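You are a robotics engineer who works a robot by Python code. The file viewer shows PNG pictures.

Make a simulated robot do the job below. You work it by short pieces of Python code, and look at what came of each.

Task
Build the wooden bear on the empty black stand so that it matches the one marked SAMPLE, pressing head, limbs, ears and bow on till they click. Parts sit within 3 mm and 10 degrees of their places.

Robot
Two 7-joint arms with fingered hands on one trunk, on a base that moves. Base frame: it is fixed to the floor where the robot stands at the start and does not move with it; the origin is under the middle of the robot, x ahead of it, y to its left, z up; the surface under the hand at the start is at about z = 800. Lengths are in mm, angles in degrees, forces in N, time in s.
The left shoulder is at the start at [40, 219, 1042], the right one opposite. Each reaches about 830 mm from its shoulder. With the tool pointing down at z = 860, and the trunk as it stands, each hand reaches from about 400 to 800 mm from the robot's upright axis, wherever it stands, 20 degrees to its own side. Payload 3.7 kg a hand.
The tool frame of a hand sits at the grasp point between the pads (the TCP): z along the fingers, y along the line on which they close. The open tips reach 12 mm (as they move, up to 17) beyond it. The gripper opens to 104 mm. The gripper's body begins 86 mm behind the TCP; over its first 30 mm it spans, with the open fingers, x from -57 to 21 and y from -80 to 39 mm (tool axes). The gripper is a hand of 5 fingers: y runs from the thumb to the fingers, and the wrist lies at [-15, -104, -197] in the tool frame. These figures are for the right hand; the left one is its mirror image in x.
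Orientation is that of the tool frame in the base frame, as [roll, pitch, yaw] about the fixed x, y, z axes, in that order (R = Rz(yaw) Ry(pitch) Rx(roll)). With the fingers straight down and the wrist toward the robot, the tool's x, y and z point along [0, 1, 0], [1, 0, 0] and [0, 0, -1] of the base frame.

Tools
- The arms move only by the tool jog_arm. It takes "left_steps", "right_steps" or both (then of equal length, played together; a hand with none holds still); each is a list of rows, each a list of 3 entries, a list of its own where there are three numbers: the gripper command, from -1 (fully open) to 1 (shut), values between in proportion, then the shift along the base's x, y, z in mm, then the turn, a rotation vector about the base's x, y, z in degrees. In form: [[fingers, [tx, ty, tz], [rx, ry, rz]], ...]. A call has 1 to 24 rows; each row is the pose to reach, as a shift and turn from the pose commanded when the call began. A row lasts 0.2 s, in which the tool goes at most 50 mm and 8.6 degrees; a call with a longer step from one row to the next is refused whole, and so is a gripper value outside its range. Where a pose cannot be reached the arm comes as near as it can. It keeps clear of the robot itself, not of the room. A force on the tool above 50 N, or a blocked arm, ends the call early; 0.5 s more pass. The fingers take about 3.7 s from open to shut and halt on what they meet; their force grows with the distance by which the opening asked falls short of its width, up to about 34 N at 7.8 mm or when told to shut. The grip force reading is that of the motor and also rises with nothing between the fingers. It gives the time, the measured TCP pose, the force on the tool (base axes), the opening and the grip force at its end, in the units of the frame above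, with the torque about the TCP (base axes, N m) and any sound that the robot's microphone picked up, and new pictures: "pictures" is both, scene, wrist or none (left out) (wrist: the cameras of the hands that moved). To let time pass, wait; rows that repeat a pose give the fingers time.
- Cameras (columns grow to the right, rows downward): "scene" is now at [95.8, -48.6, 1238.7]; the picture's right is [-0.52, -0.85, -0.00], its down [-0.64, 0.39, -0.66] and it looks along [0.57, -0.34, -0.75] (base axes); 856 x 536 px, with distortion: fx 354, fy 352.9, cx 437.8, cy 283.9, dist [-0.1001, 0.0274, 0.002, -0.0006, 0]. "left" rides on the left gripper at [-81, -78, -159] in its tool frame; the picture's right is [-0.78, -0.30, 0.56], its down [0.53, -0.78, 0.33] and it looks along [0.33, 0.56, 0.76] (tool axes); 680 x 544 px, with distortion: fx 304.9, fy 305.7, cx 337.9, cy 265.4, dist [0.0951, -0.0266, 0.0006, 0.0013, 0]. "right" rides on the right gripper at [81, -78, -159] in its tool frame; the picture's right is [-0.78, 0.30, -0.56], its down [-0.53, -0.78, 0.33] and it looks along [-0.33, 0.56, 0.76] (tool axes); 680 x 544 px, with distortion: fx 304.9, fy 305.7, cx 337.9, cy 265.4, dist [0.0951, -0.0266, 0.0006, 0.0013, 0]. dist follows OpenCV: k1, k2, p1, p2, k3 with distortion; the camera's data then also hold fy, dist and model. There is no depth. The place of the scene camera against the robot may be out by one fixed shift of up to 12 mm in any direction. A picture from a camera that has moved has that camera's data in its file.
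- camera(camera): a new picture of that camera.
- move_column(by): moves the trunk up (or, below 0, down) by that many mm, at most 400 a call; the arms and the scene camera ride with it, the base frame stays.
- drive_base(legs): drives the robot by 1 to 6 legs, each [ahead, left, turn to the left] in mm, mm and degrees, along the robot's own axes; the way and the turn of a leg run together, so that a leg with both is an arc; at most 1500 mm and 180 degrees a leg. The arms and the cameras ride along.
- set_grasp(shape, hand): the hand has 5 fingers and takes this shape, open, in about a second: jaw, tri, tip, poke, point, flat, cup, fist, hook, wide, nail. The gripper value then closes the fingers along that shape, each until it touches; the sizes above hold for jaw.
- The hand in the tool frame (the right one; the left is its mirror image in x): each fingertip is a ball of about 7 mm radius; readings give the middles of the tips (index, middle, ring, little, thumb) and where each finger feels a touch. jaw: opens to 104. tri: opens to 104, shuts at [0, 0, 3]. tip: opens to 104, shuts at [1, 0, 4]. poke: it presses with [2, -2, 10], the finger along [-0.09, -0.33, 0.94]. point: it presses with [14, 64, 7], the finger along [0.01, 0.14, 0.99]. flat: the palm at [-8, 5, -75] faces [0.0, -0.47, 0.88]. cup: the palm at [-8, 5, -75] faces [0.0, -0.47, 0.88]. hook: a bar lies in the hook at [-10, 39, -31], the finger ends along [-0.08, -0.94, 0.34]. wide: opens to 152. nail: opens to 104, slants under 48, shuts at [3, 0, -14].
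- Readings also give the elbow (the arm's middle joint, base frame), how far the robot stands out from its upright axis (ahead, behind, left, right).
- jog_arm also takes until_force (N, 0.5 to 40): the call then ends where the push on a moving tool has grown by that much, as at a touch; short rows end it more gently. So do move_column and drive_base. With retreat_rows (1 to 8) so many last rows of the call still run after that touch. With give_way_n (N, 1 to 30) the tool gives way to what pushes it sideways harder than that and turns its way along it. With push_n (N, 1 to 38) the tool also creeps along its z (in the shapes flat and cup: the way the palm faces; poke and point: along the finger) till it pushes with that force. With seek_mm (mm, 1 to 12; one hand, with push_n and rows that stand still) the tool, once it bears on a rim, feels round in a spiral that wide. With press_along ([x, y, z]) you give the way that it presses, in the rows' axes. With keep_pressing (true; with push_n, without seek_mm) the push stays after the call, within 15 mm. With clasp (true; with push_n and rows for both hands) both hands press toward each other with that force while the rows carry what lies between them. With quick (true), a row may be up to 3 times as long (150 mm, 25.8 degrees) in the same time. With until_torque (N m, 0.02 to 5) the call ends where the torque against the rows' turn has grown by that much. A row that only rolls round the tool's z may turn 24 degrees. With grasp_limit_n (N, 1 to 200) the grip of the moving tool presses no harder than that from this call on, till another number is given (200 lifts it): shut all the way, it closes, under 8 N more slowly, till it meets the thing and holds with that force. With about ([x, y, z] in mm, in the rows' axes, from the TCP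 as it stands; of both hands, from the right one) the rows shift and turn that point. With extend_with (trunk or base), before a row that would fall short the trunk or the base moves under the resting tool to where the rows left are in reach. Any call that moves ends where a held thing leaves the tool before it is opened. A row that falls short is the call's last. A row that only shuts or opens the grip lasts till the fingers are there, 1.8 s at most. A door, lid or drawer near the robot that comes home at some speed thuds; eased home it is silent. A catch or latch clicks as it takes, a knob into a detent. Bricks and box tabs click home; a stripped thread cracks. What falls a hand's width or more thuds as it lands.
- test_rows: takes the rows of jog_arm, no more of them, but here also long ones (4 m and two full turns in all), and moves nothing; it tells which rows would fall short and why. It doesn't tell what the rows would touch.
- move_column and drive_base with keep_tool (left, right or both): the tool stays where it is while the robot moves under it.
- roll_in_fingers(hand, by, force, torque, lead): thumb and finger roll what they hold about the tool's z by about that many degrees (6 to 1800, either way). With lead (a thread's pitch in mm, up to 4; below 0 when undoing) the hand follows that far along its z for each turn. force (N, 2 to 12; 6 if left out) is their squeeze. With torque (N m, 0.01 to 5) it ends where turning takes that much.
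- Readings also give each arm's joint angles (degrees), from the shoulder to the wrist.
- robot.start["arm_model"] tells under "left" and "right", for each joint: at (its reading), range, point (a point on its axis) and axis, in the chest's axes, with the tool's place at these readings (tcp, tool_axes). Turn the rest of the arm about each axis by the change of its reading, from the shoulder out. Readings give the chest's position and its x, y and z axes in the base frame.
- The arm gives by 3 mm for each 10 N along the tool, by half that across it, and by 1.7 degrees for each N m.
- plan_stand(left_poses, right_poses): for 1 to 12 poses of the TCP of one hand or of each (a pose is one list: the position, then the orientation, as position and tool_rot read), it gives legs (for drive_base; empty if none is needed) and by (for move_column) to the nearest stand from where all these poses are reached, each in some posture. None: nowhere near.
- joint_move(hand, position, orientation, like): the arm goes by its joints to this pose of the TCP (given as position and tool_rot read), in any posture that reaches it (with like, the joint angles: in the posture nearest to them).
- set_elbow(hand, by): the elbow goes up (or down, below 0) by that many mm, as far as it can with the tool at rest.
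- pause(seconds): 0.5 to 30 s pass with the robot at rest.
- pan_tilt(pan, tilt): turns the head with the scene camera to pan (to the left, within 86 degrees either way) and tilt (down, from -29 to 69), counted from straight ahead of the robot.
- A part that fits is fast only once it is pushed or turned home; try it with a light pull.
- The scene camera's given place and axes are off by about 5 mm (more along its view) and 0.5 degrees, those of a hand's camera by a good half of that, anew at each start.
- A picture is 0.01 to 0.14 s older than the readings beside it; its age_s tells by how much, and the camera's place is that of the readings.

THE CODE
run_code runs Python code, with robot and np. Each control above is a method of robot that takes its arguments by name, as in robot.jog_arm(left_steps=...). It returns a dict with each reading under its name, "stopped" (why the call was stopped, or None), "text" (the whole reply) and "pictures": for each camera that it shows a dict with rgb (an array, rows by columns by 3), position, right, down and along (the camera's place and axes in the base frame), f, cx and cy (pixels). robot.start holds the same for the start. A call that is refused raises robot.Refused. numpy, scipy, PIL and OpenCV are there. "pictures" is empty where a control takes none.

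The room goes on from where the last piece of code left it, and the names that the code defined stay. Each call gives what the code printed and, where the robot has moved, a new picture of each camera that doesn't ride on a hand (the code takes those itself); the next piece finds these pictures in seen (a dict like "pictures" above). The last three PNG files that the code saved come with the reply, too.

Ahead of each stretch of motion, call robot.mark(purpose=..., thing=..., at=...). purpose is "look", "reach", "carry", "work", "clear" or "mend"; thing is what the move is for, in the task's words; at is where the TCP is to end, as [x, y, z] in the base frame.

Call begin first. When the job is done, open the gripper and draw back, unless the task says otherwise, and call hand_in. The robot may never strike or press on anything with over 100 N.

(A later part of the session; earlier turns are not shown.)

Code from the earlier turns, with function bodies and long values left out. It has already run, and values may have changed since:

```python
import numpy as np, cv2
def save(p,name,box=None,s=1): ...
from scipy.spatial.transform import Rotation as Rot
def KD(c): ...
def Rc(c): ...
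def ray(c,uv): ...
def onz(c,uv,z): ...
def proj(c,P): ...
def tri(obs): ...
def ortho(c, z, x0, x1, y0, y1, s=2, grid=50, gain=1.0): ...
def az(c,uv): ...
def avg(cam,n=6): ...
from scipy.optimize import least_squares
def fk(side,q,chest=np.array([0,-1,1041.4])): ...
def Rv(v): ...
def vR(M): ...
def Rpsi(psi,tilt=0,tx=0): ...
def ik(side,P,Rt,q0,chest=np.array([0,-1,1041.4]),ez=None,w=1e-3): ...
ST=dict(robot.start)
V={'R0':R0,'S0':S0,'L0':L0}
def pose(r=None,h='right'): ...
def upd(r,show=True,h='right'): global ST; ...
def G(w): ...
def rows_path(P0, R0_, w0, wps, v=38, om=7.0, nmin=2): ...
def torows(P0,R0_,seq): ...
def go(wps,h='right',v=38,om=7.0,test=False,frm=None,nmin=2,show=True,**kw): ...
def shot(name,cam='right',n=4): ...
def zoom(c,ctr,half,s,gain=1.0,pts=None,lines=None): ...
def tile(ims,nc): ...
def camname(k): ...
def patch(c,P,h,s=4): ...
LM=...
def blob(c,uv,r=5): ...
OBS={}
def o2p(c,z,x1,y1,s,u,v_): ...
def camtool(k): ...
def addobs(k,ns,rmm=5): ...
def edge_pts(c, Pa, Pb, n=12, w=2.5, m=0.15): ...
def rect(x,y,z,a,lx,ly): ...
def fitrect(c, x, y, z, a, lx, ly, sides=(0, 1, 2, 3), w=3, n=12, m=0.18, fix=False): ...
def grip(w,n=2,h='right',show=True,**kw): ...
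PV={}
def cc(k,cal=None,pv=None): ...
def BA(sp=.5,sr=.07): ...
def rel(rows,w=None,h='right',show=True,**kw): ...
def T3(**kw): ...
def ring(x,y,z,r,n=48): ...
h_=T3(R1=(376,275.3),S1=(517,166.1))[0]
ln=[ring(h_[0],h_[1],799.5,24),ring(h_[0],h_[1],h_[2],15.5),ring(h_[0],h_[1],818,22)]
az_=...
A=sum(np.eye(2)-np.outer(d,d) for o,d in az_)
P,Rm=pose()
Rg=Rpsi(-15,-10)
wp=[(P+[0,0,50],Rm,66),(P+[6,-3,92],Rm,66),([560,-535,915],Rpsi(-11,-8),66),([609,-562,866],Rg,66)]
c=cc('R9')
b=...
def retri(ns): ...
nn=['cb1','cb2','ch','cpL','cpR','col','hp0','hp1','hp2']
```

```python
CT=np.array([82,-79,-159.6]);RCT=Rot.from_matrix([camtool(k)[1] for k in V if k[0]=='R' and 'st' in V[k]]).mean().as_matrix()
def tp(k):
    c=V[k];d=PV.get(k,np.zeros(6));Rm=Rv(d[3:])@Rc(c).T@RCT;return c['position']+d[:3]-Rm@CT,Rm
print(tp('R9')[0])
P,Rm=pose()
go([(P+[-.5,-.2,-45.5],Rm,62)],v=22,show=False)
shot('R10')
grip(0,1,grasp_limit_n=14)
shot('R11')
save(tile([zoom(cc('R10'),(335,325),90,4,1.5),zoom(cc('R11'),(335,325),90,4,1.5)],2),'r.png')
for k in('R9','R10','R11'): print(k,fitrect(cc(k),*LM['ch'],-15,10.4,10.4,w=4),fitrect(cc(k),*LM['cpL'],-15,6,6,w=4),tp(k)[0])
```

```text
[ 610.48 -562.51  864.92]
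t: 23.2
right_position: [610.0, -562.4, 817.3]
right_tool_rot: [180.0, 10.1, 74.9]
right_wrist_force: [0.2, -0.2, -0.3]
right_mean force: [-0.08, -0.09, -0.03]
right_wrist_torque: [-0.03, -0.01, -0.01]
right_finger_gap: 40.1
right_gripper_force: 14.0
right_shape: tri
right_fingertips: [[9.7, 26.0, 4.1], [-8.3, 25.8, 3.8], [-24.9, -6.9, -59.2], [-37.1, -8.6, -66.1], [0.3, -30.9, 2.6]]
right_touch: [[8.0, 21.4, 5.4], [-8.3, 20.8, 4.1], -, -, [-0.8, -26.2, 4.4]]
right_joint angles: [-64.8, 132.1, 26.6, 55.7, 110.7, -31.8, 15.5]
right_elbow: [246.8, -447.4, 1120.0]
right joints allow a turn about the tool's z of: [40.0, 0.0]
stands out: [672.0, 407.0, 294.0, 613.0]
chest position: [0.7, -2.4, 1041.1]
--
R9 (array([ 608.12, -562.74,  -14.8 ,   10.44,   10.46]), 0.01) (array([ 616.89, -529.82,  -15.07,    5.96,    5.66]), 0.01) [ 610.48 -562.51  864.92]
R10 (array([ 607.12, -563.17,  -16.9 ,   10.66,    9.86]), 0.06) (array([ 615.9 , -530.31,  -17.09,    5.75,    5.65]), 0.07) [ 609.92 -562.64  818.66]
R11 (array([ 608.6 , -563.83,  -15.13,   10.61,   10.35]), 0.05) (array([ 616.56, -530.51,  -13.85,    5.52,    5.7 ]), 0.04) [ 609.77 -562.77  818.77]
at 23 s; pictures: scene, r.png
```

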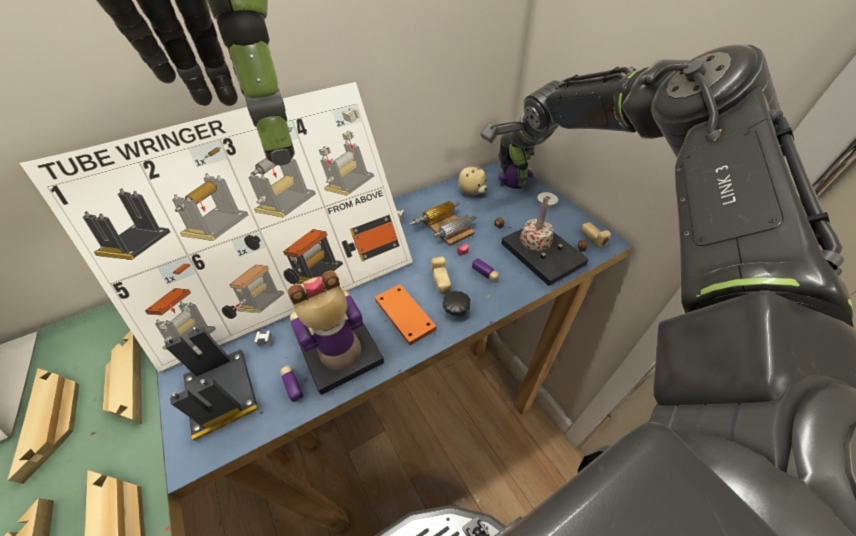

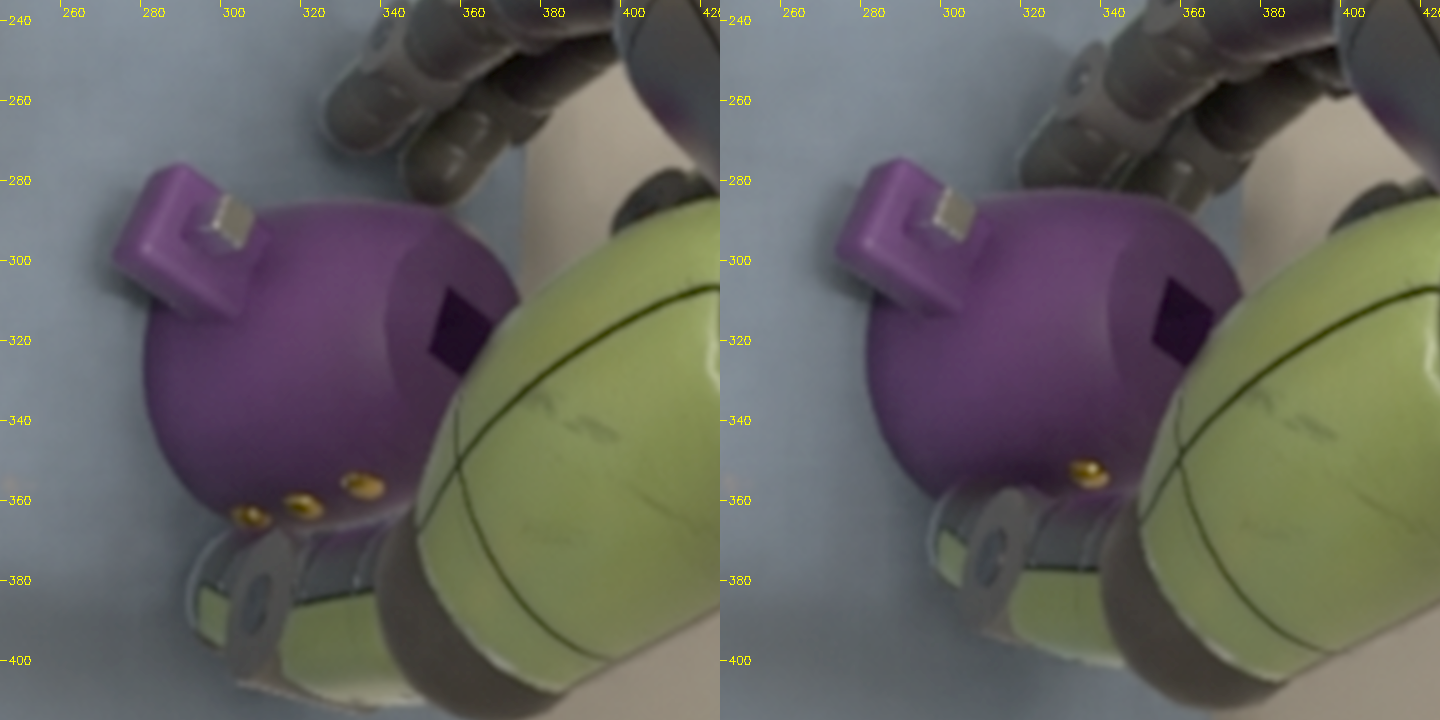

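```python
SQ={'pL':(1,6),'pR':(1,6),'pt':(1,6),'hp0':(16,4.5),'hp1':(16,4.5),'hp2':(16,4.5),'col':(12,10.4)}
def localize(k,ns,keep=False,verbose=True):
    PV.pop(k,None);c=cc(k);ob={}
    for n in ns:
        uv=proj(c,LM[n])
        if not(14<uv[0]<c['rgb'].shape[1]-15 and 14<uv[1]<c['rgb'].shape[0]-15): continue
        if n in SQ:
            a,sz=SQ[n];p_,e=fitrect(c,*LM[n],a,sz,sz,w=3)
            if e<.08 and abs(p_[3]-sz)<1.2 and abs(p_[4]-sz)<1.2: ob[n]=proj(c,[p_[0],p_[1],LM[n][2]])
        else:
            r=int(np.clip(np.linalg.norm(proj(c,LM[n]+np.array([0,5,0]))-uv),3,12));o=blob(c,uv,r)
            if not np.allclose(o,uv): ob[n]=o
    def f(d):
        c=cc(k,pv=d);return np.concatenate([(proj(c,LM[n])-uv)/.35 for n,uv in ob.items()]+[d/[.6,.6,.6,.05,.05,.05]])
    s=least_squares(f,np.zeros(6),loss='soft_l1',f_scale=2);PV[k]=s.x
    if verbose: print(k,'pv',s.x,{n:(proj(cc(k),LM[n])-uv).round(1).tolist() for n,uv in ob.items()})
    if keep:
        for n,uv in ob.items(): OBS[(k,n)]=uv
for k in('R10','R11'): localize(k,['a','c','hp0','hp1','hp2','col']);print(fitrect(cc(k),*LM['ch'],-15,10.4,10.4,w=4),tp(k)[0])
def intool(k,X): P,Rm=tp(k);return (np.array(X,float)-P)@Rm
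def inbase(k,X): P,Rm=tp(k);return np.array(X,float)@Rm.T+P
p_,e=fitrect(cc('R11'),*LM['ch'],-15,10.4,10.4,w=4);q_,e=fitrect(cc('R11'),*LM['cpL'],-15,6,6,w=4)
H=intool('R11',[[p_[0],p_[1],LM['ch'][2]],[p_[0],p_[1],800],[q_[0],q_[1],LM['cpL'][2]]]);print(H)
P,Rm=tp('R11');Rt=Rv([0,0,14.5])@Rm
tgt=LM['pt']+[0,-1,8]-Rt@H[1];print(tgt)
robot.mark(purpose='carry',thing='purple chest onto the post',at=[float(tgt[0]),float(tgt[1]),865])
wp=[(P+[-3,3,45],Rm,0),(P+[-75,50,120],Rv([0,0,6])@Rm,0),(tgt,Rt,0)]
go(wp,v=34,frm=(P,Rm))
shot('R12');shot('S12','scene');localize('R12',list('abefh')+['pL','pR'],keep=True)
c=cc('R12');X=inbase('R12',H);print(X)
print(fitrect(c,*X[0],1,10.4,10.4),fitrect(c,*X[2],1,6,6))
save(c,'r.png',s=2);save(zoom(cc('S12'),[422,-450,900],50,9,1.3,pts=[LM['pt'],X[0],X[2]],lines=[ring(*X[1],25)]),'a.png')
```

```text
R10 pv [ 0.76  0.64 -0.54 -0.12 -0.01 -0.04] {'a': [1.9, -0.3], 'c': [0.8, -0.9], 'hp0': [-0.4, -0.2], 'hp1': [-0.8, -0.0], 'hp2': [-0.6, 0.5], 'col': [0.2, 2.0]}
(array([ 607.72, -562.5 ,  -17.2 ,   10.64,    9.78]), 0.07) [ 610.61 -562.33  818.4 ]
R11 pv [ 0.49  0.57 -0.24 -0.04 -0.    0.02] {'c': [1.5, -1.2], 'hp0': [-0.2, -0.1], 'hp1': [-0.1, 0.1], 'hp2': [-0.6, 0.4], 'col': [0.2, 0.3]}
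(array([ 609.07, -563.17,  -15.09,   10.59,   10.35]), 0.06) [ 610.31 -562.27  818.62]
[[ -5.25  -0.98 -22.25]
 [  2.16  -0.94  18.53]
 [ 30.6   -2.02 -16.28]]
[ 422.41 -449.34  935.88]
t: 25.7
right_position: [420.5, -448.8, 937.4]
right_tool_rot: [179.9, 10.1, 89.1]
right_wrist_force: [-0.5, -0.4, 0.0]
right_wrist_torque: [-0.01, 0.01, 0.0]
right_finger_gap: 39.5
right_gripper_force: 13.8
right_shape: tri
right_fingertips: [[9.7, 26.0, 4.1], [-8.9, 26.3, 4.2], [-24.6, -4.2, -65.4], [-36.6, -5.4, -70.7], [0.3, -30.9, 2.6]]
right_touch: [[8.6, 20.7, 5.3], [-8.1, 21.0, 3.7], -, -, [-1.0, -26.8, 4.1]]
right_joint angles: [9.6, 115.5, -9.2, 116.2, 86.6, -50.3, 29.3]
right_elbow: [38.5, -508.2, 1177.1]
right joints allow a turn about the tool's z of: [160.0, -180.0]
stands out: [483.0, 408.0, 294.0, 583.0]
chest position: [-0.3, -2.2, 1040.8]
--
R12 pv [ 0.56  0.59 -0.03  0.02 -0.02 -0.  ] {'b': [0.1, -0.1], 'pL': [-0.1, -0.0], 'pR': [-0.0, -0.1]}
[[ 420.02 -449.71  960.  ]
 [ 420.15 -449.45  918.55]
 [ 419.57 -415.42  947.93]]
(array([ 419.66, -449.81,   -2.86,   10.65,   10.12]), 0.07) (array([ 419.56, -415.6 ,    0.99,    5.83,    5.56]), 0.04)
at 26 s; pictures: scene, r.png, a.png
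```

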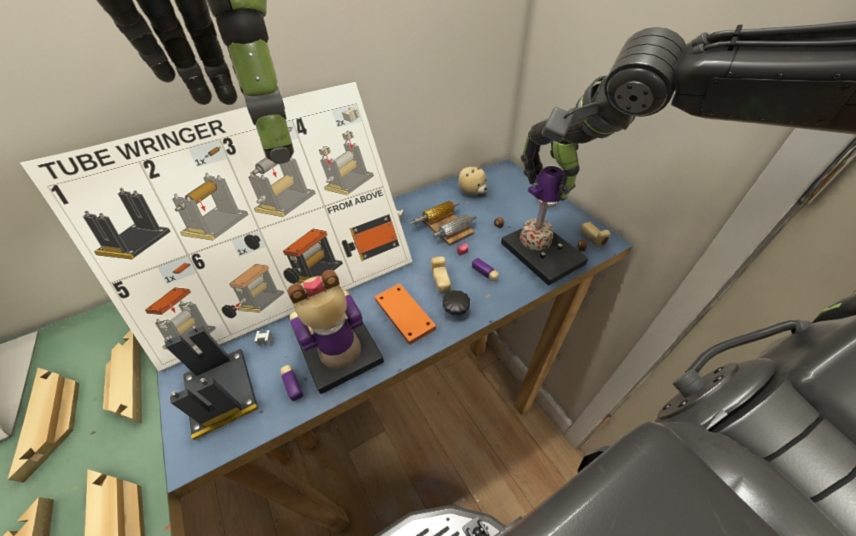

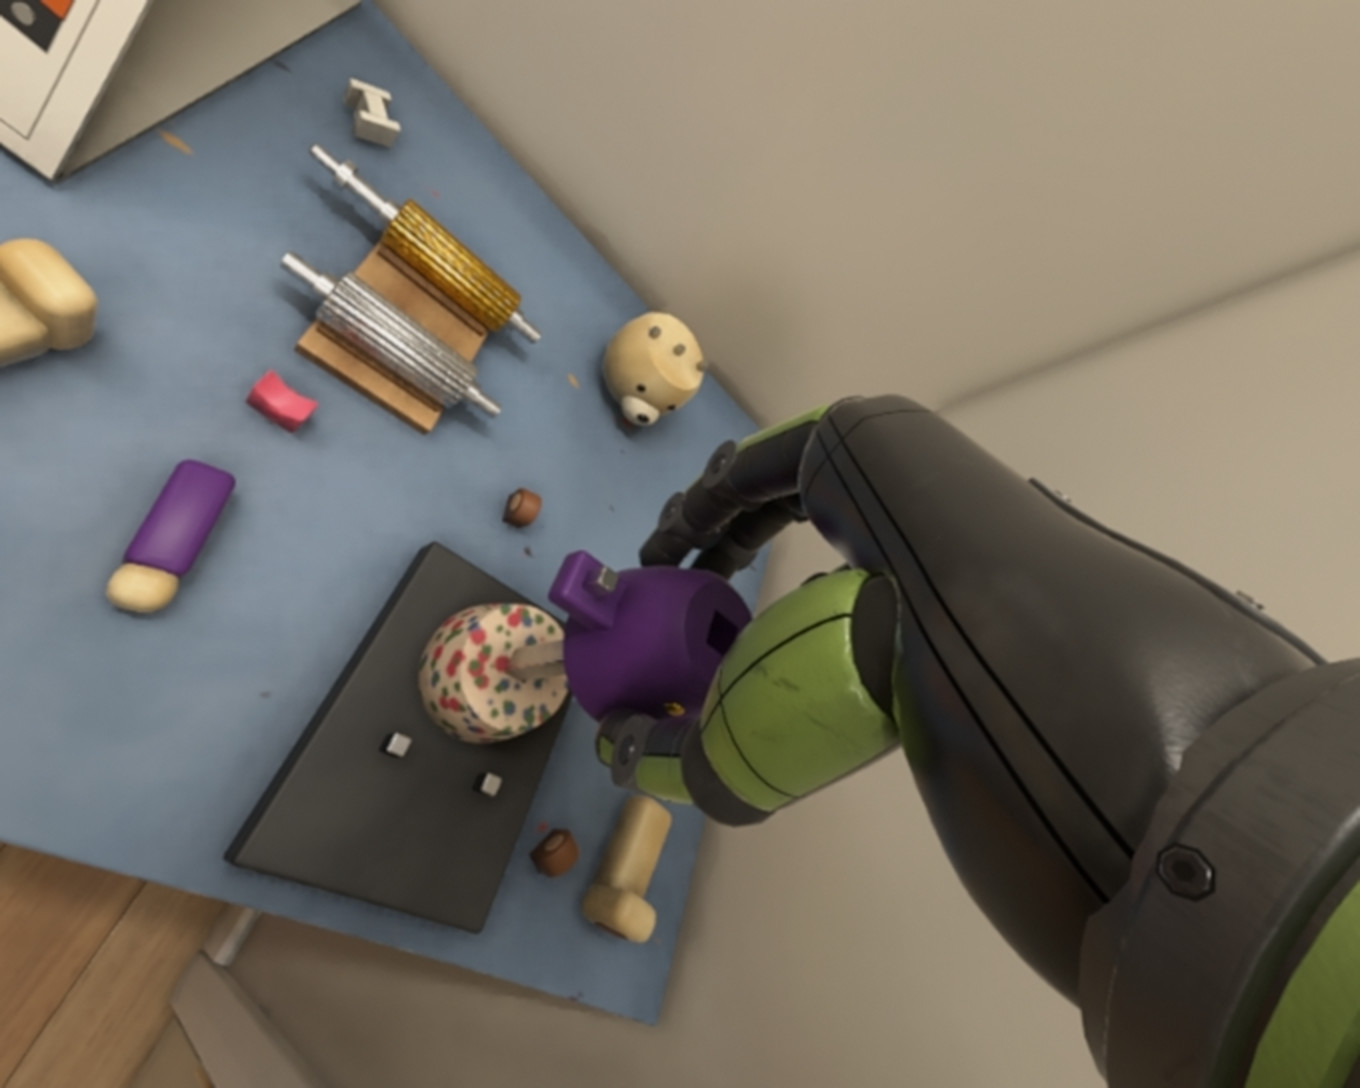

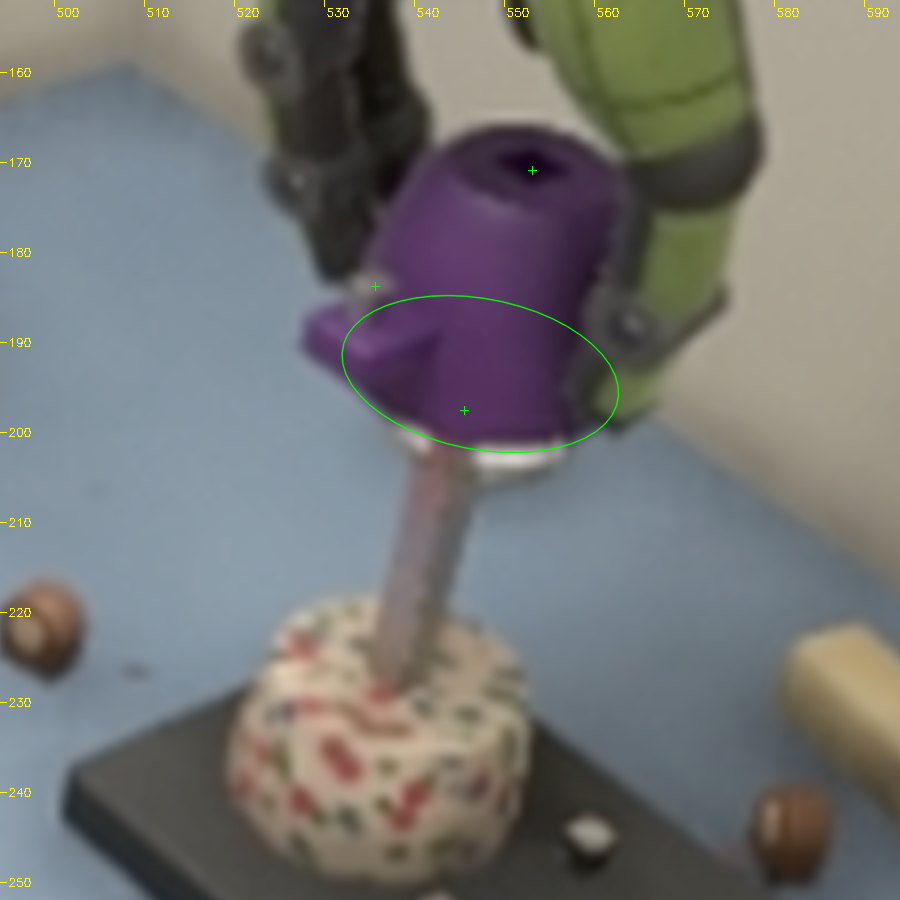

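```python
dx,dy=1.2,0
rel([[dx,dy,-2],[dx,dy,-6]]+[[dx,dy,-z] for z in [10,14,18,22]+list(range(27,70,5))+[70,72,74,76,78]],until_force=4)
shot('R13');localize('R13',list('abd')+['pL'],keep=True);c=cc('R13');X=inbase('R13',H);print(X)
print(fitrect(c,*X[2],1,6,6))
save(c,'r.png',s=2)
```

```text
t: 30.1
right_position: [423.5, -447.4, 864.0]
right_tool_rot: [179.9, 10.0, 89.1]
right_wrist_force: [1.7, -1.7, 2.5]
right_wrist_torque: [0.0, 0.01, 0.05]
right_finger_gap: 39.5
right_gripper_force: 13.9
right_shape: tri
right_fingertips: [[9.7, 26.0, 4.1], [-8.9, 26.3, 4.2], [-25.5, -3.9, -65.0], [-36.6, -5.4, -70.7], [0.3, -30.9, 2.6]]
right_touch: [[7.9, 21.9, 5.2], [-7.7, 20.7, 4.3], -, -, [-1.1, -26.5, 4.4]]
right_joint angles: [4.5, 109.1, -13.7, 118.5, 71.4, -46.0, 37.8]
right_elbow: [52.1, -519.6, 1141.0]
right joints allow a turn about the tool's z of: [150.0, -190.0]
stands out: [485.0, 408.0, 293.0, 596.0]
chest position: [-0.1, -2.3, 1040.8]
stopped in row 20 (right hand): the force on the tool changed by as much as was asked; the commanded pose now lies on the row's line, as far along as the tool got
--
STOPPED stopped in row 20 (right hand): the force on the tool changed by as much as was asked; the commanded pose now lies on the row's line, as far along as the tool got
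R13 pv [-1.16 -0.16 -0.08 -0.    0.02 -0.01] {'pL': [-0.0, 0.2]}
[[ 421.82 -449.66  887.91]
 [ 421.92 -449.44  846.46]
 [ 421.3  -415.38  875.81]]
(array([ 421.95, -415.71,    2.21,    6.33,    5.8 ]), 0.05)
at 30 s; pictures: scene, r.png
```

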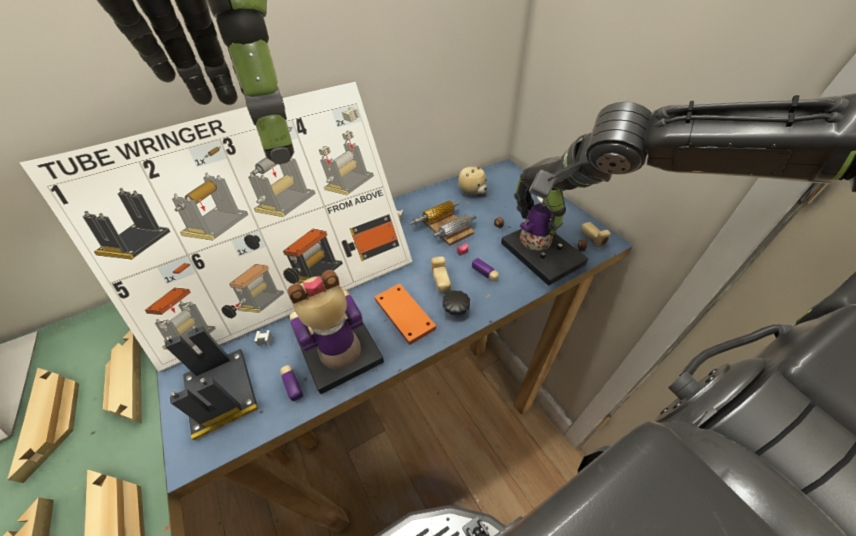

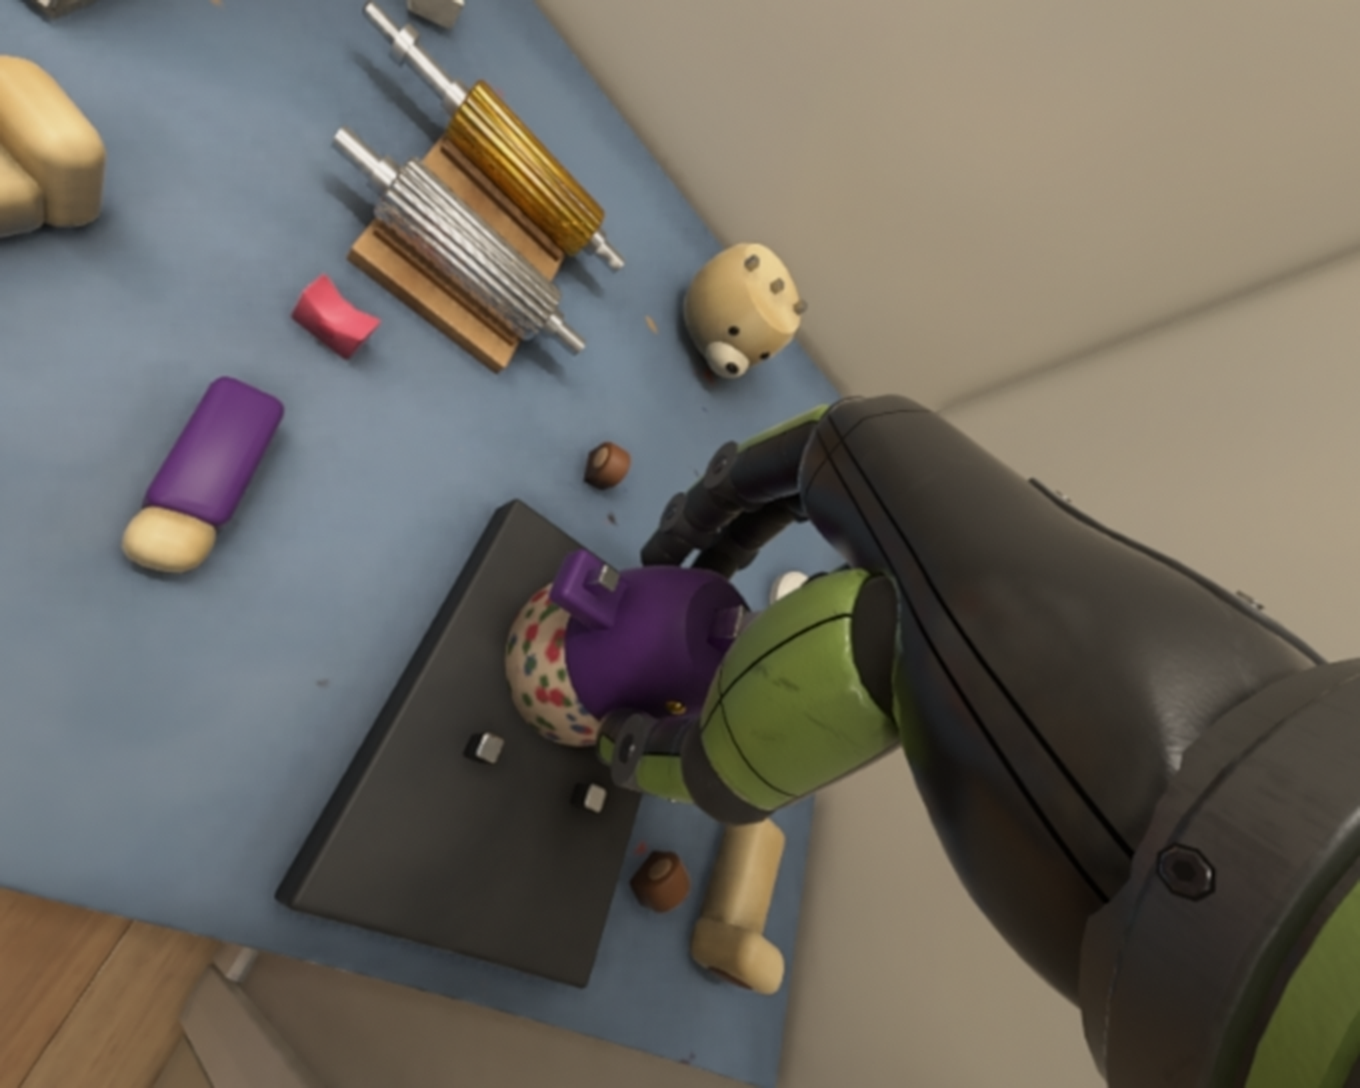

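```python
def darkline(k,u,v_):
    g=V[k]['rgb'][int(v_)-10:int(v_)+11,u-1:u+2].astype(float).mean((1,2));g=g-np.linspace(g[0],g[-1],21);return (u,int(v_)-10+g.argmin())
az_=[az(cc(k),darkline(k,*uv)) for k,uv in(('R0',(575,150)),('R1',(600,158)),('R2',(660,289.5)),('R5',(600,191.5)),('R9',(600,148)),('R12',(600,158)),('R13',(600,158)))]
A=sum(np.eye(2)-np.outer(d,d) for o,d in az_);b=sum((np.eye(2)-np.outer(d,d))@o for o,d in az_);cn=np.linalg.solve(A,b);print('corner',cn,[round(np.linalg.norm((np.eye(2)-np.outer(d,d))@(cn-o)),1) for o,d in az_])
print('table corner',onz(cc('R9'),(343,250),800),onz(cc('R12'),(328.5,511),800))
x,y,z=LM['col']
ln=[ring(x,y,z,20.5)]
save(tile([zoom(cc('R9'),(265,485),55,5,1.3),zoom(cc('R9'),(265,485),55,5,1.3,lines=ln+[ring(x,y,802,22),rect(x,y,800,12,10.4,10.4)]),zoom(cc('R2'),LM['col'],35,8,1.3),zoom(cc('R10'),LM['col'],55,5,1.3),zoom(cc('S0'),LM['col'],20,14,1.),zoom(cc('S0'),(328,332),35,8,1.3)],3),'a.png')
```

```text
corner [ 712.2  -631.87] [np.float64(0.7), np.float64(0.3), np.float64(0.7), np.float64(0.3), np.float64(0.1), np.float64(0.4), np.float64(0.5)]
table corner [ 703.9  -622.67  800.  ] [ 323.14 -619.51  800.  ]
at 30 s; pictures: a.png
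```

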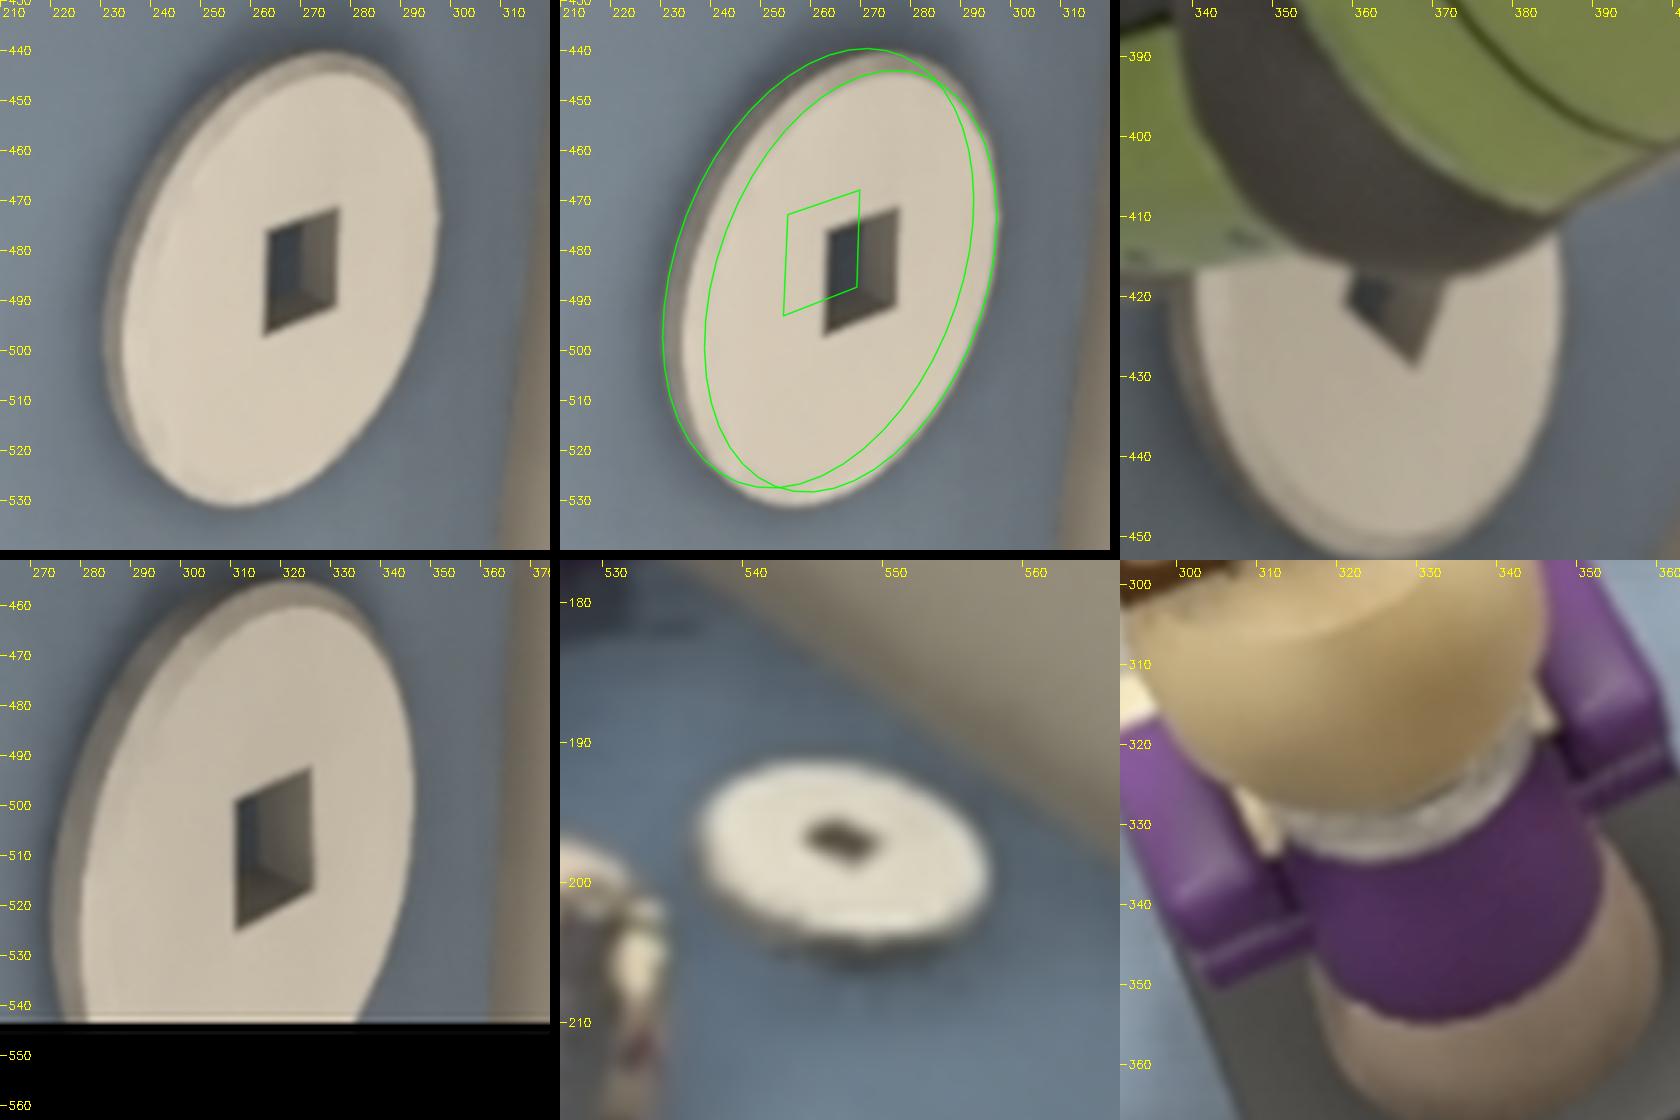

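```python
P,Rm=tp('R13')
Rg=Rpsi(1,-8.5,-1.5)
wp=[(P+[0,0,35],Rm,60),(P+[8,-8,68],Rm,60),([500,-555,900],Rg,60),([518,-573,848],Rg,60)]
go(wp+[([518,-575,811],Rg,60)],test=True,frm=(P,Rm))
robot.mark(purpose='clear',thing='purple chest on the post',at=[430,-457,932])
grip(60,1,show=False)
shot('R14')
robot.mark(purpose='reach',thing='white collar',at=[518,-576,812])
go(wp,frm=(P,Rm),v=34)
shot('R15');localize('R15',list('acd')+['col','hp0','hp1'],keep=True);c=cc('R15');save(c,'r.png',s=2);print(tp('R15')[0])
```

```text
9 rows; every row is in reach
right fingertips at the last pose, as now bent (base frame): [[544.0, -567.0, 805.0], [544.0, -584.0, 808.0], [513.0, -591.0, 877.0], [512.0, -602.0, 885.0], [487.0, -577.0, 806.0]]
t: 33.7
right_position: [519.0, -572.3, 845.7]
right_tool_rot: [178.5, 8.5, 91.0]
right_wrist_force: [0.6, 0.9, 0.5]
right_wrist_torque: [0.01, -0.01, -0.02]
right_finger_gap: 61.8
right_gripper_force: 0.0
right_shape: tri
right_fingertips: [[7.5, 36.6, 4.7], [-8.6, 37.2, 4.3], [-25.1, -7.8, -56.3], [-35.6, -8.2, -61.3], [-0.4, -38.4, 2.3]]
right_joint angles: [-38.5, 111.1, 17.8, 77.6, 107.1, -33.4, -6.7]
right_elbow: [129.0, -511.7, 1122.1]
right joints allow a turn about the tool's z of: [0.0, -50.0]
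stands out: [586.0, 408.0, 294.0, 622.0]
chest position: [0.2, -2.6, 1040.8]
--
R15 pv [ 1.16 -0.63 -0.5  -0.02  0.    0.  ] {'a': [0.1, -1.0], 'c': [0.1, -0.5], 'col': [0.5, -0.1], 'hp0': [-0.5, 0.4], 'hp1': [-0.1, 1.0]}
[ 519.   -573.16  845.18]
at 34 s; pictures: scene, r.png
```

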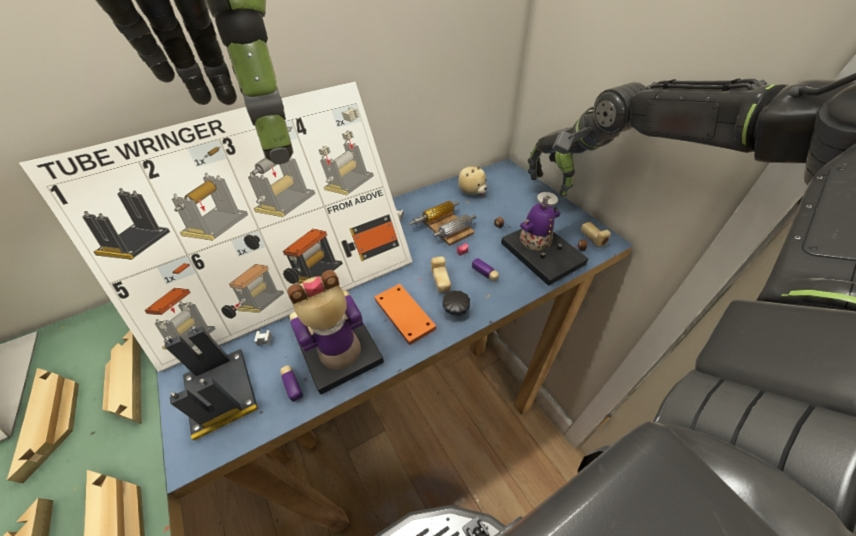

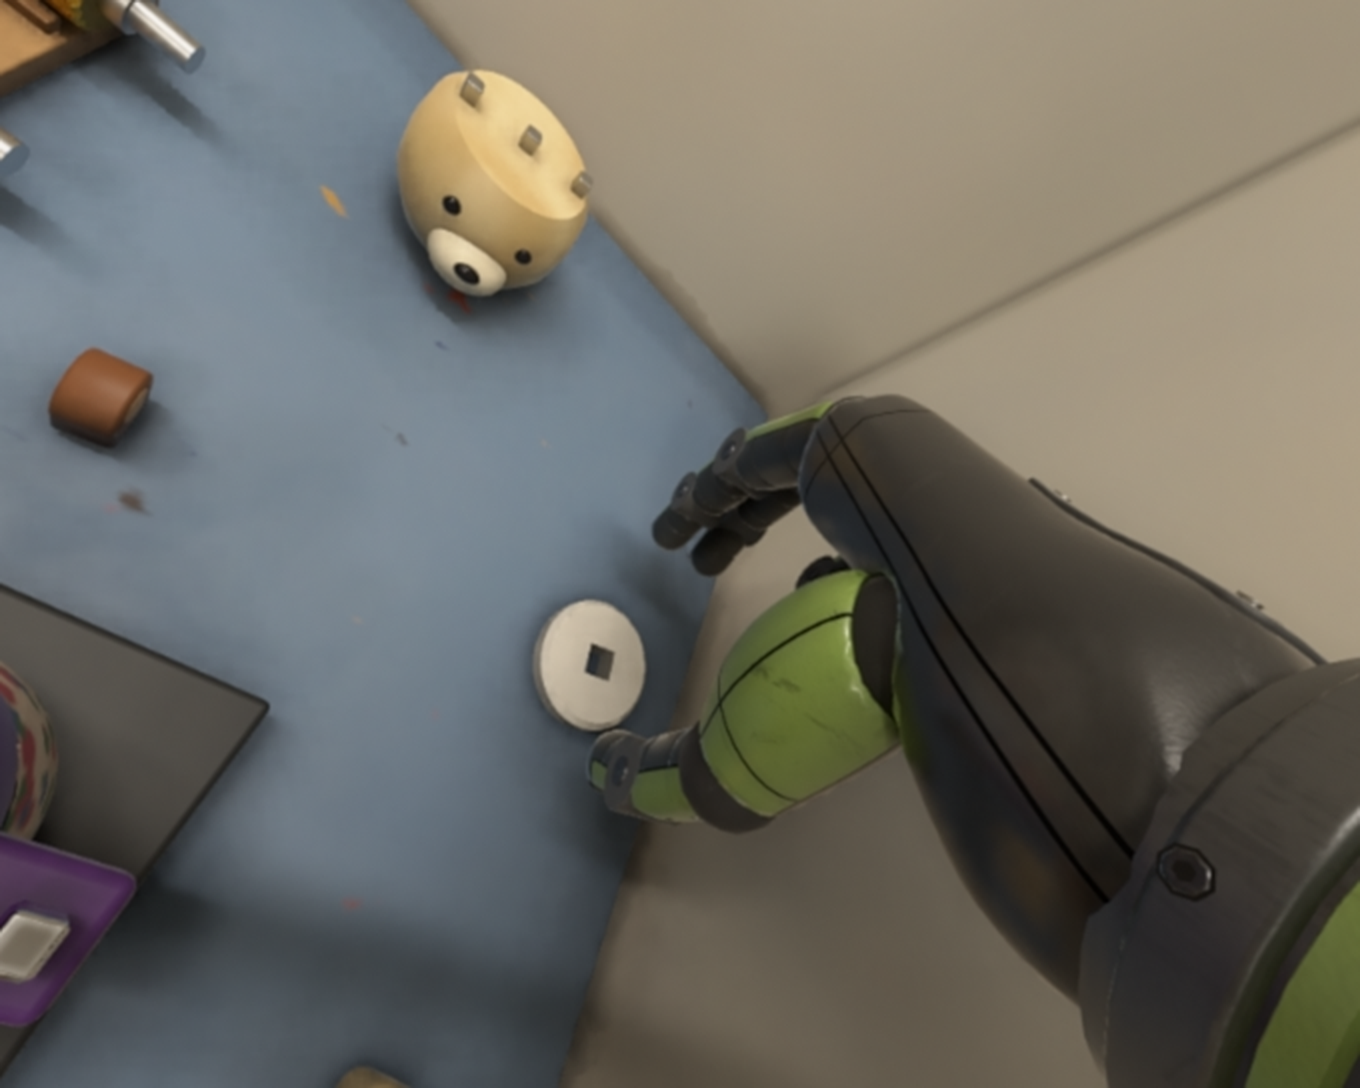

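```python
dx,dy=-.8,-2.4
rel([[dx*min(1,z/15),dy*min(1,z/15),-z] for z in [5,10,15,20,24,27,29,31,32.5,34,35]],w=58,until_force=2.5)
shot('R16');localize('R16',list('acd')+['col'],keep=True);print(tp('R16')[0]);print(inbase('R16',ST['right_fingertips']))
save(zoom(cc('R16'),(335,325),90,5,1.3),'r.png')
```

```text
t: 36.2
right_position: [519.2, -575.0, 813.5]
right_tool_rot: [178.5, 8.5, 91.0]
right_wrist_force: [0.3, 0.5, 2.3]
right_wrist_torque: [-0.01, 0.08, 0.0]
right_finger_gap: 57.4
right_gripper_force: 0.0
right_shape: tri
right_fingertips: [[8.0, 36.3, 4.4], [-8.6, 36.7, 3.9], [-25.1, -6.5, -54.4], [-36.4, -8.2, -61.0], [-0.4, -38.4, 2.3]]
right_touch: [-, -, -, -, [2.8, -42.3, 12.7]]
right_joint angles: [-44.7, 111.0, 18.9, 76.7, 108.0, -28.5, -7.3]
right_elbow: [138.7, -515.1, 1115.1]
right joints allow a turn about the tool's z of: [0.0, -40.0]
stands out: [586.0, 408.0, 294.0, 624.0]
chest position: [-0.1, -2.3, 1040.8]
--
R16 pv [ 0.69 -0.63 -0.12 -0.03  0.    0.01] {'a': [-0.1, 0.1], 'c': [-0.0, 0.3], 'col': [0.3, -0.4]}
[ 518.28 -575.49  813.17]
[[ 554.54 -567.45  808.49]
 [ 555.22 -583.78  811.48]
 [ 510.79 -592.33  870.55]
 [ 509.12 -602.55  878.72]
 [ 479.97 -577.07  810.05]]
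at 36 s; pictures: scene, r.png
```

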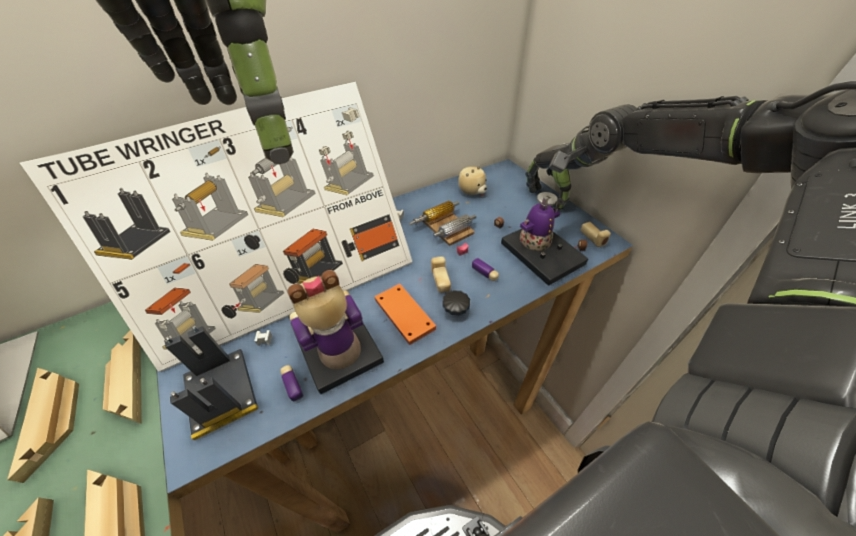

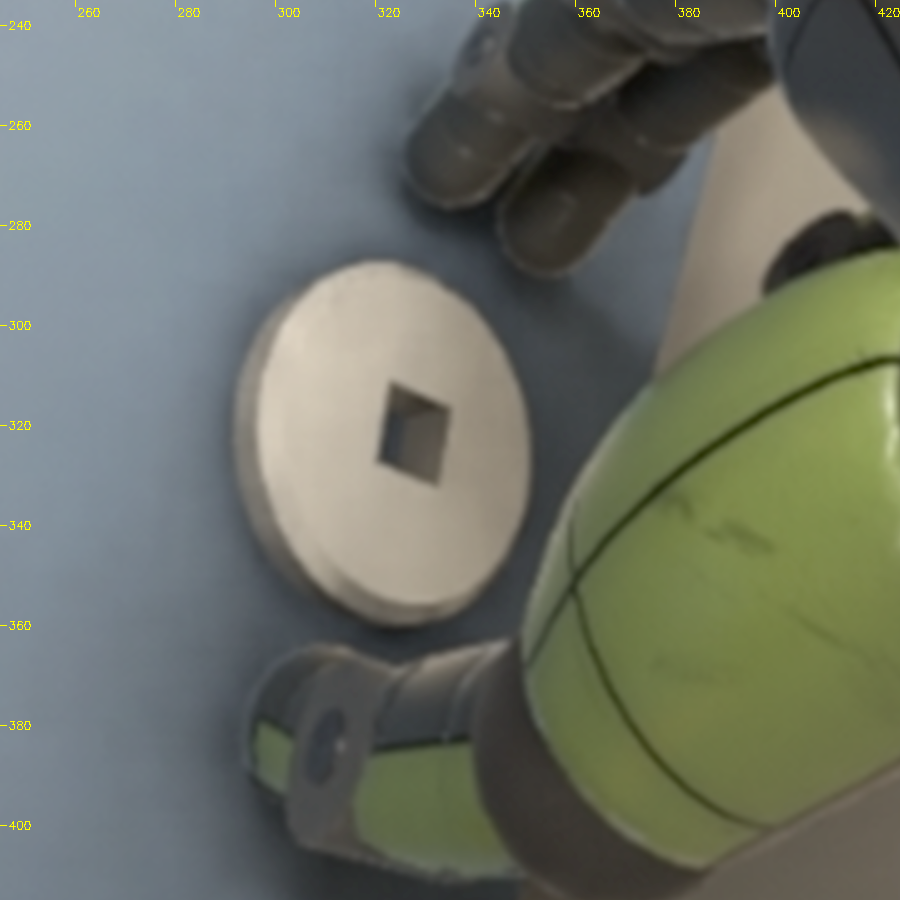

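```python
rel([[0,0,-1,0,1.4,0,54],[0,0,-1,0,1.4,0,0]],grasp_limit_n=8)
shot('R17');localize('R17',list('acd'),keep=True);print(tp('R17')[0]);print(inbase('R17',ST['right_fingertips']))
print(ST.get('right_touch'))
save(zoom(cc('R17'),(335,325),90,5,1.3),'r.png')
for k in('R16','R17'):print(fitrect(cc(k),*LM['col'],12,10.4,10.4,w=4))
```

```text
t: 37.1
right_position: [518.7, -575.9, 813.3]
right_tool_rot: [179.3, 8.3, 91.2]
right_wrist_force: [1.4, -0.1, 3.9]
right_wrist_torque: [0.0, -0.11, -0.04]
right_finger_gap: 42.0
right_gripper_force: 4.2
right_shape: tri
right_fingertips: [[8.6, 30.2, 3.0], [-9.0, 28.5, 3.2], [-25.4, -7.0, -60.0], [-36.4, -6.6, -67.2], [0.9, -23.3, 2.2]]
right_touch: [[11.6, 29.2, 10.1], [-7.0, 24.6, 6.7], -, -, [1.4, -17.9, 6.5]]
right_joint angles: [-45.9, 111.6, 20.0, 75.5, 109.5, -29.5, -8.5]
right_elbow: [140.9, -511.1, 1114.2]
right joints allow a turn about the tool's z of: [0.0, -40.0]
stands out: [584.0, 408.0, 294.0, 625.0]
chest position: [-0.1, -2.1, 1040.8]
--
R17 pv [ 0.37  0.56  0.35  0.01 -0.01  0.01] {'a': [0.1, -0.1], 'c': [-0.1, -0.1]}
[ 519.57 -575.88  813.35]
[[ 549.61 -567.06  809.49]
 [ 548.31 -584.54  811.81]
 [ 512.26 -592.55  876.3 ]
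 [ 512.81 -602.38  885.02]
 [ 496.29 -575.88  810.78]]
[[11.6, 29.2, 10.1], [-7.0, 24.6, 6.7], None, None, [1.4, -17.9, 6.5]]
(array([ 516.51, -575.79,   11.69,   10.44,   10.48]), 0.02)
(array([ 515.02, -577.08,   16.04,   10.41,   12.15]), 0.17)
at 37 s; pictures: scene, r.png
```

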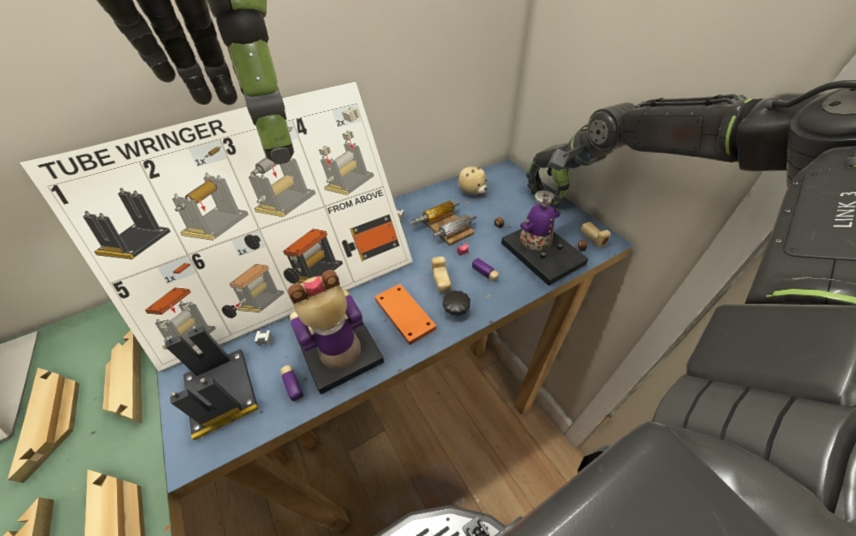

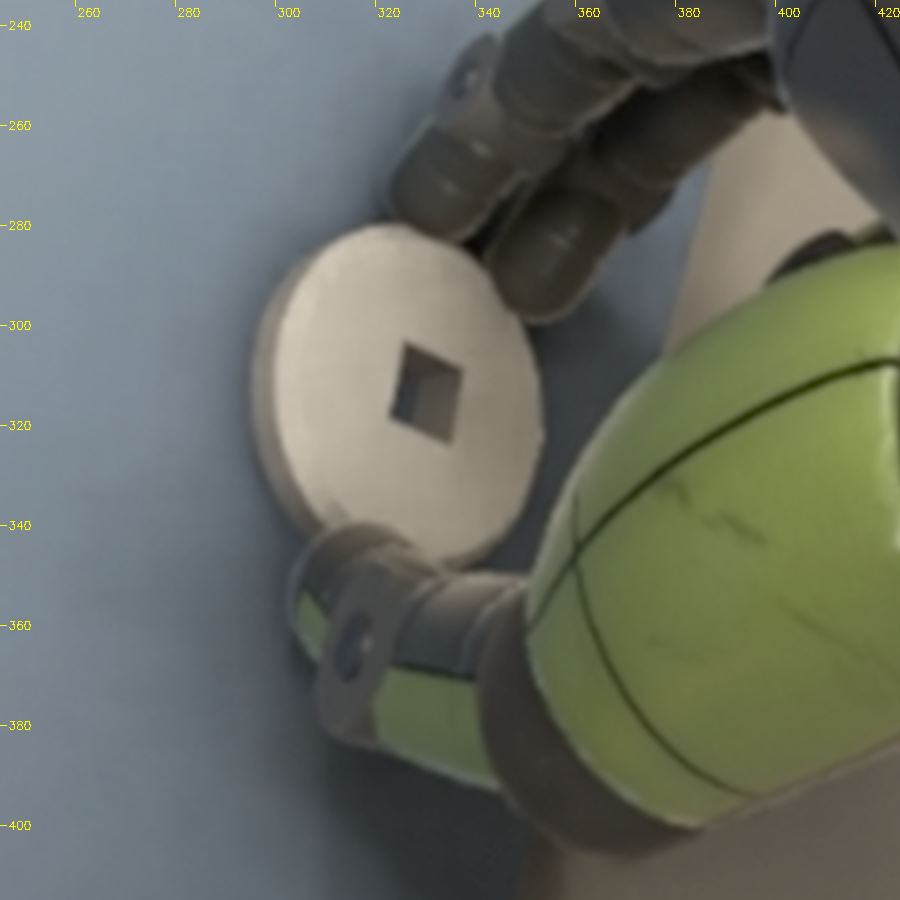

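```python
robot.mark(purpose='carry',thing='white collar onto the post',at=[420,-449.5,901])
rel([[0,0,z] for z in [1,1.6,2.2,4,9,17,27]]+[[-2,4,40]])
shot('R18');shot('S18','scene');localize('R18',list('acd'),keep=True);print(tp('R18')[0])
save(tile([zoom(cc('R18'),(335,325),70,5,1.3),zoom(cc('S18'),tp('R18')[0],35,10,1.1)],2),'r.png')
```

```text
t: 38.8
right_position: [517.9, -575.1, 837.8]
right_tool_rot: [179.8, 8.3, 91.3]
right_wrist_force: [0.2, -0.6, -0.6]
right_wrist_torque: [-0.01, -0.06, 0.01]
right_finger_gap: 25.1
right_gripper_force: 0.1
right_shape: tri
right_fingertips: [[9.8, 19.2, 3.6], [-7.9, 17.1, 3.5], [-24.2, -7.7, -56.6], [-36.8, -8.7, -63.4], [0.2, -17.7, 2.5]]
right_joint angles: [-41.4, 111.4, 19.6, 75.9, 108.8, -33.8, -8.4]
right_elbow: [136.4, -509.8, 1119.2]
right joints allow a turn about the tool's z of: [10.0, -40.0]
stands out: [575.0, 408.0, 294.0, 625.0]
chest position: [0.0, -2.5, 1040.8]
stopped in row 8 (right hand): the held thing left the tool; the commanded pose is now the measured one
--
STOPPED stopped in row 8 (right hand): the held thing left the tool; the commanded pose is now the measured one
R18 pv [ 0.38 -0.37  0.51 -0.   -0.01 -0.05] {'a': [0.2, 0.0], 'c': [0.3, 0.4], 'd': [-0.3, -0.3]}
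[ 518.65 -576.06  837.24]
at 40 s; pictures: scene, r.png
```

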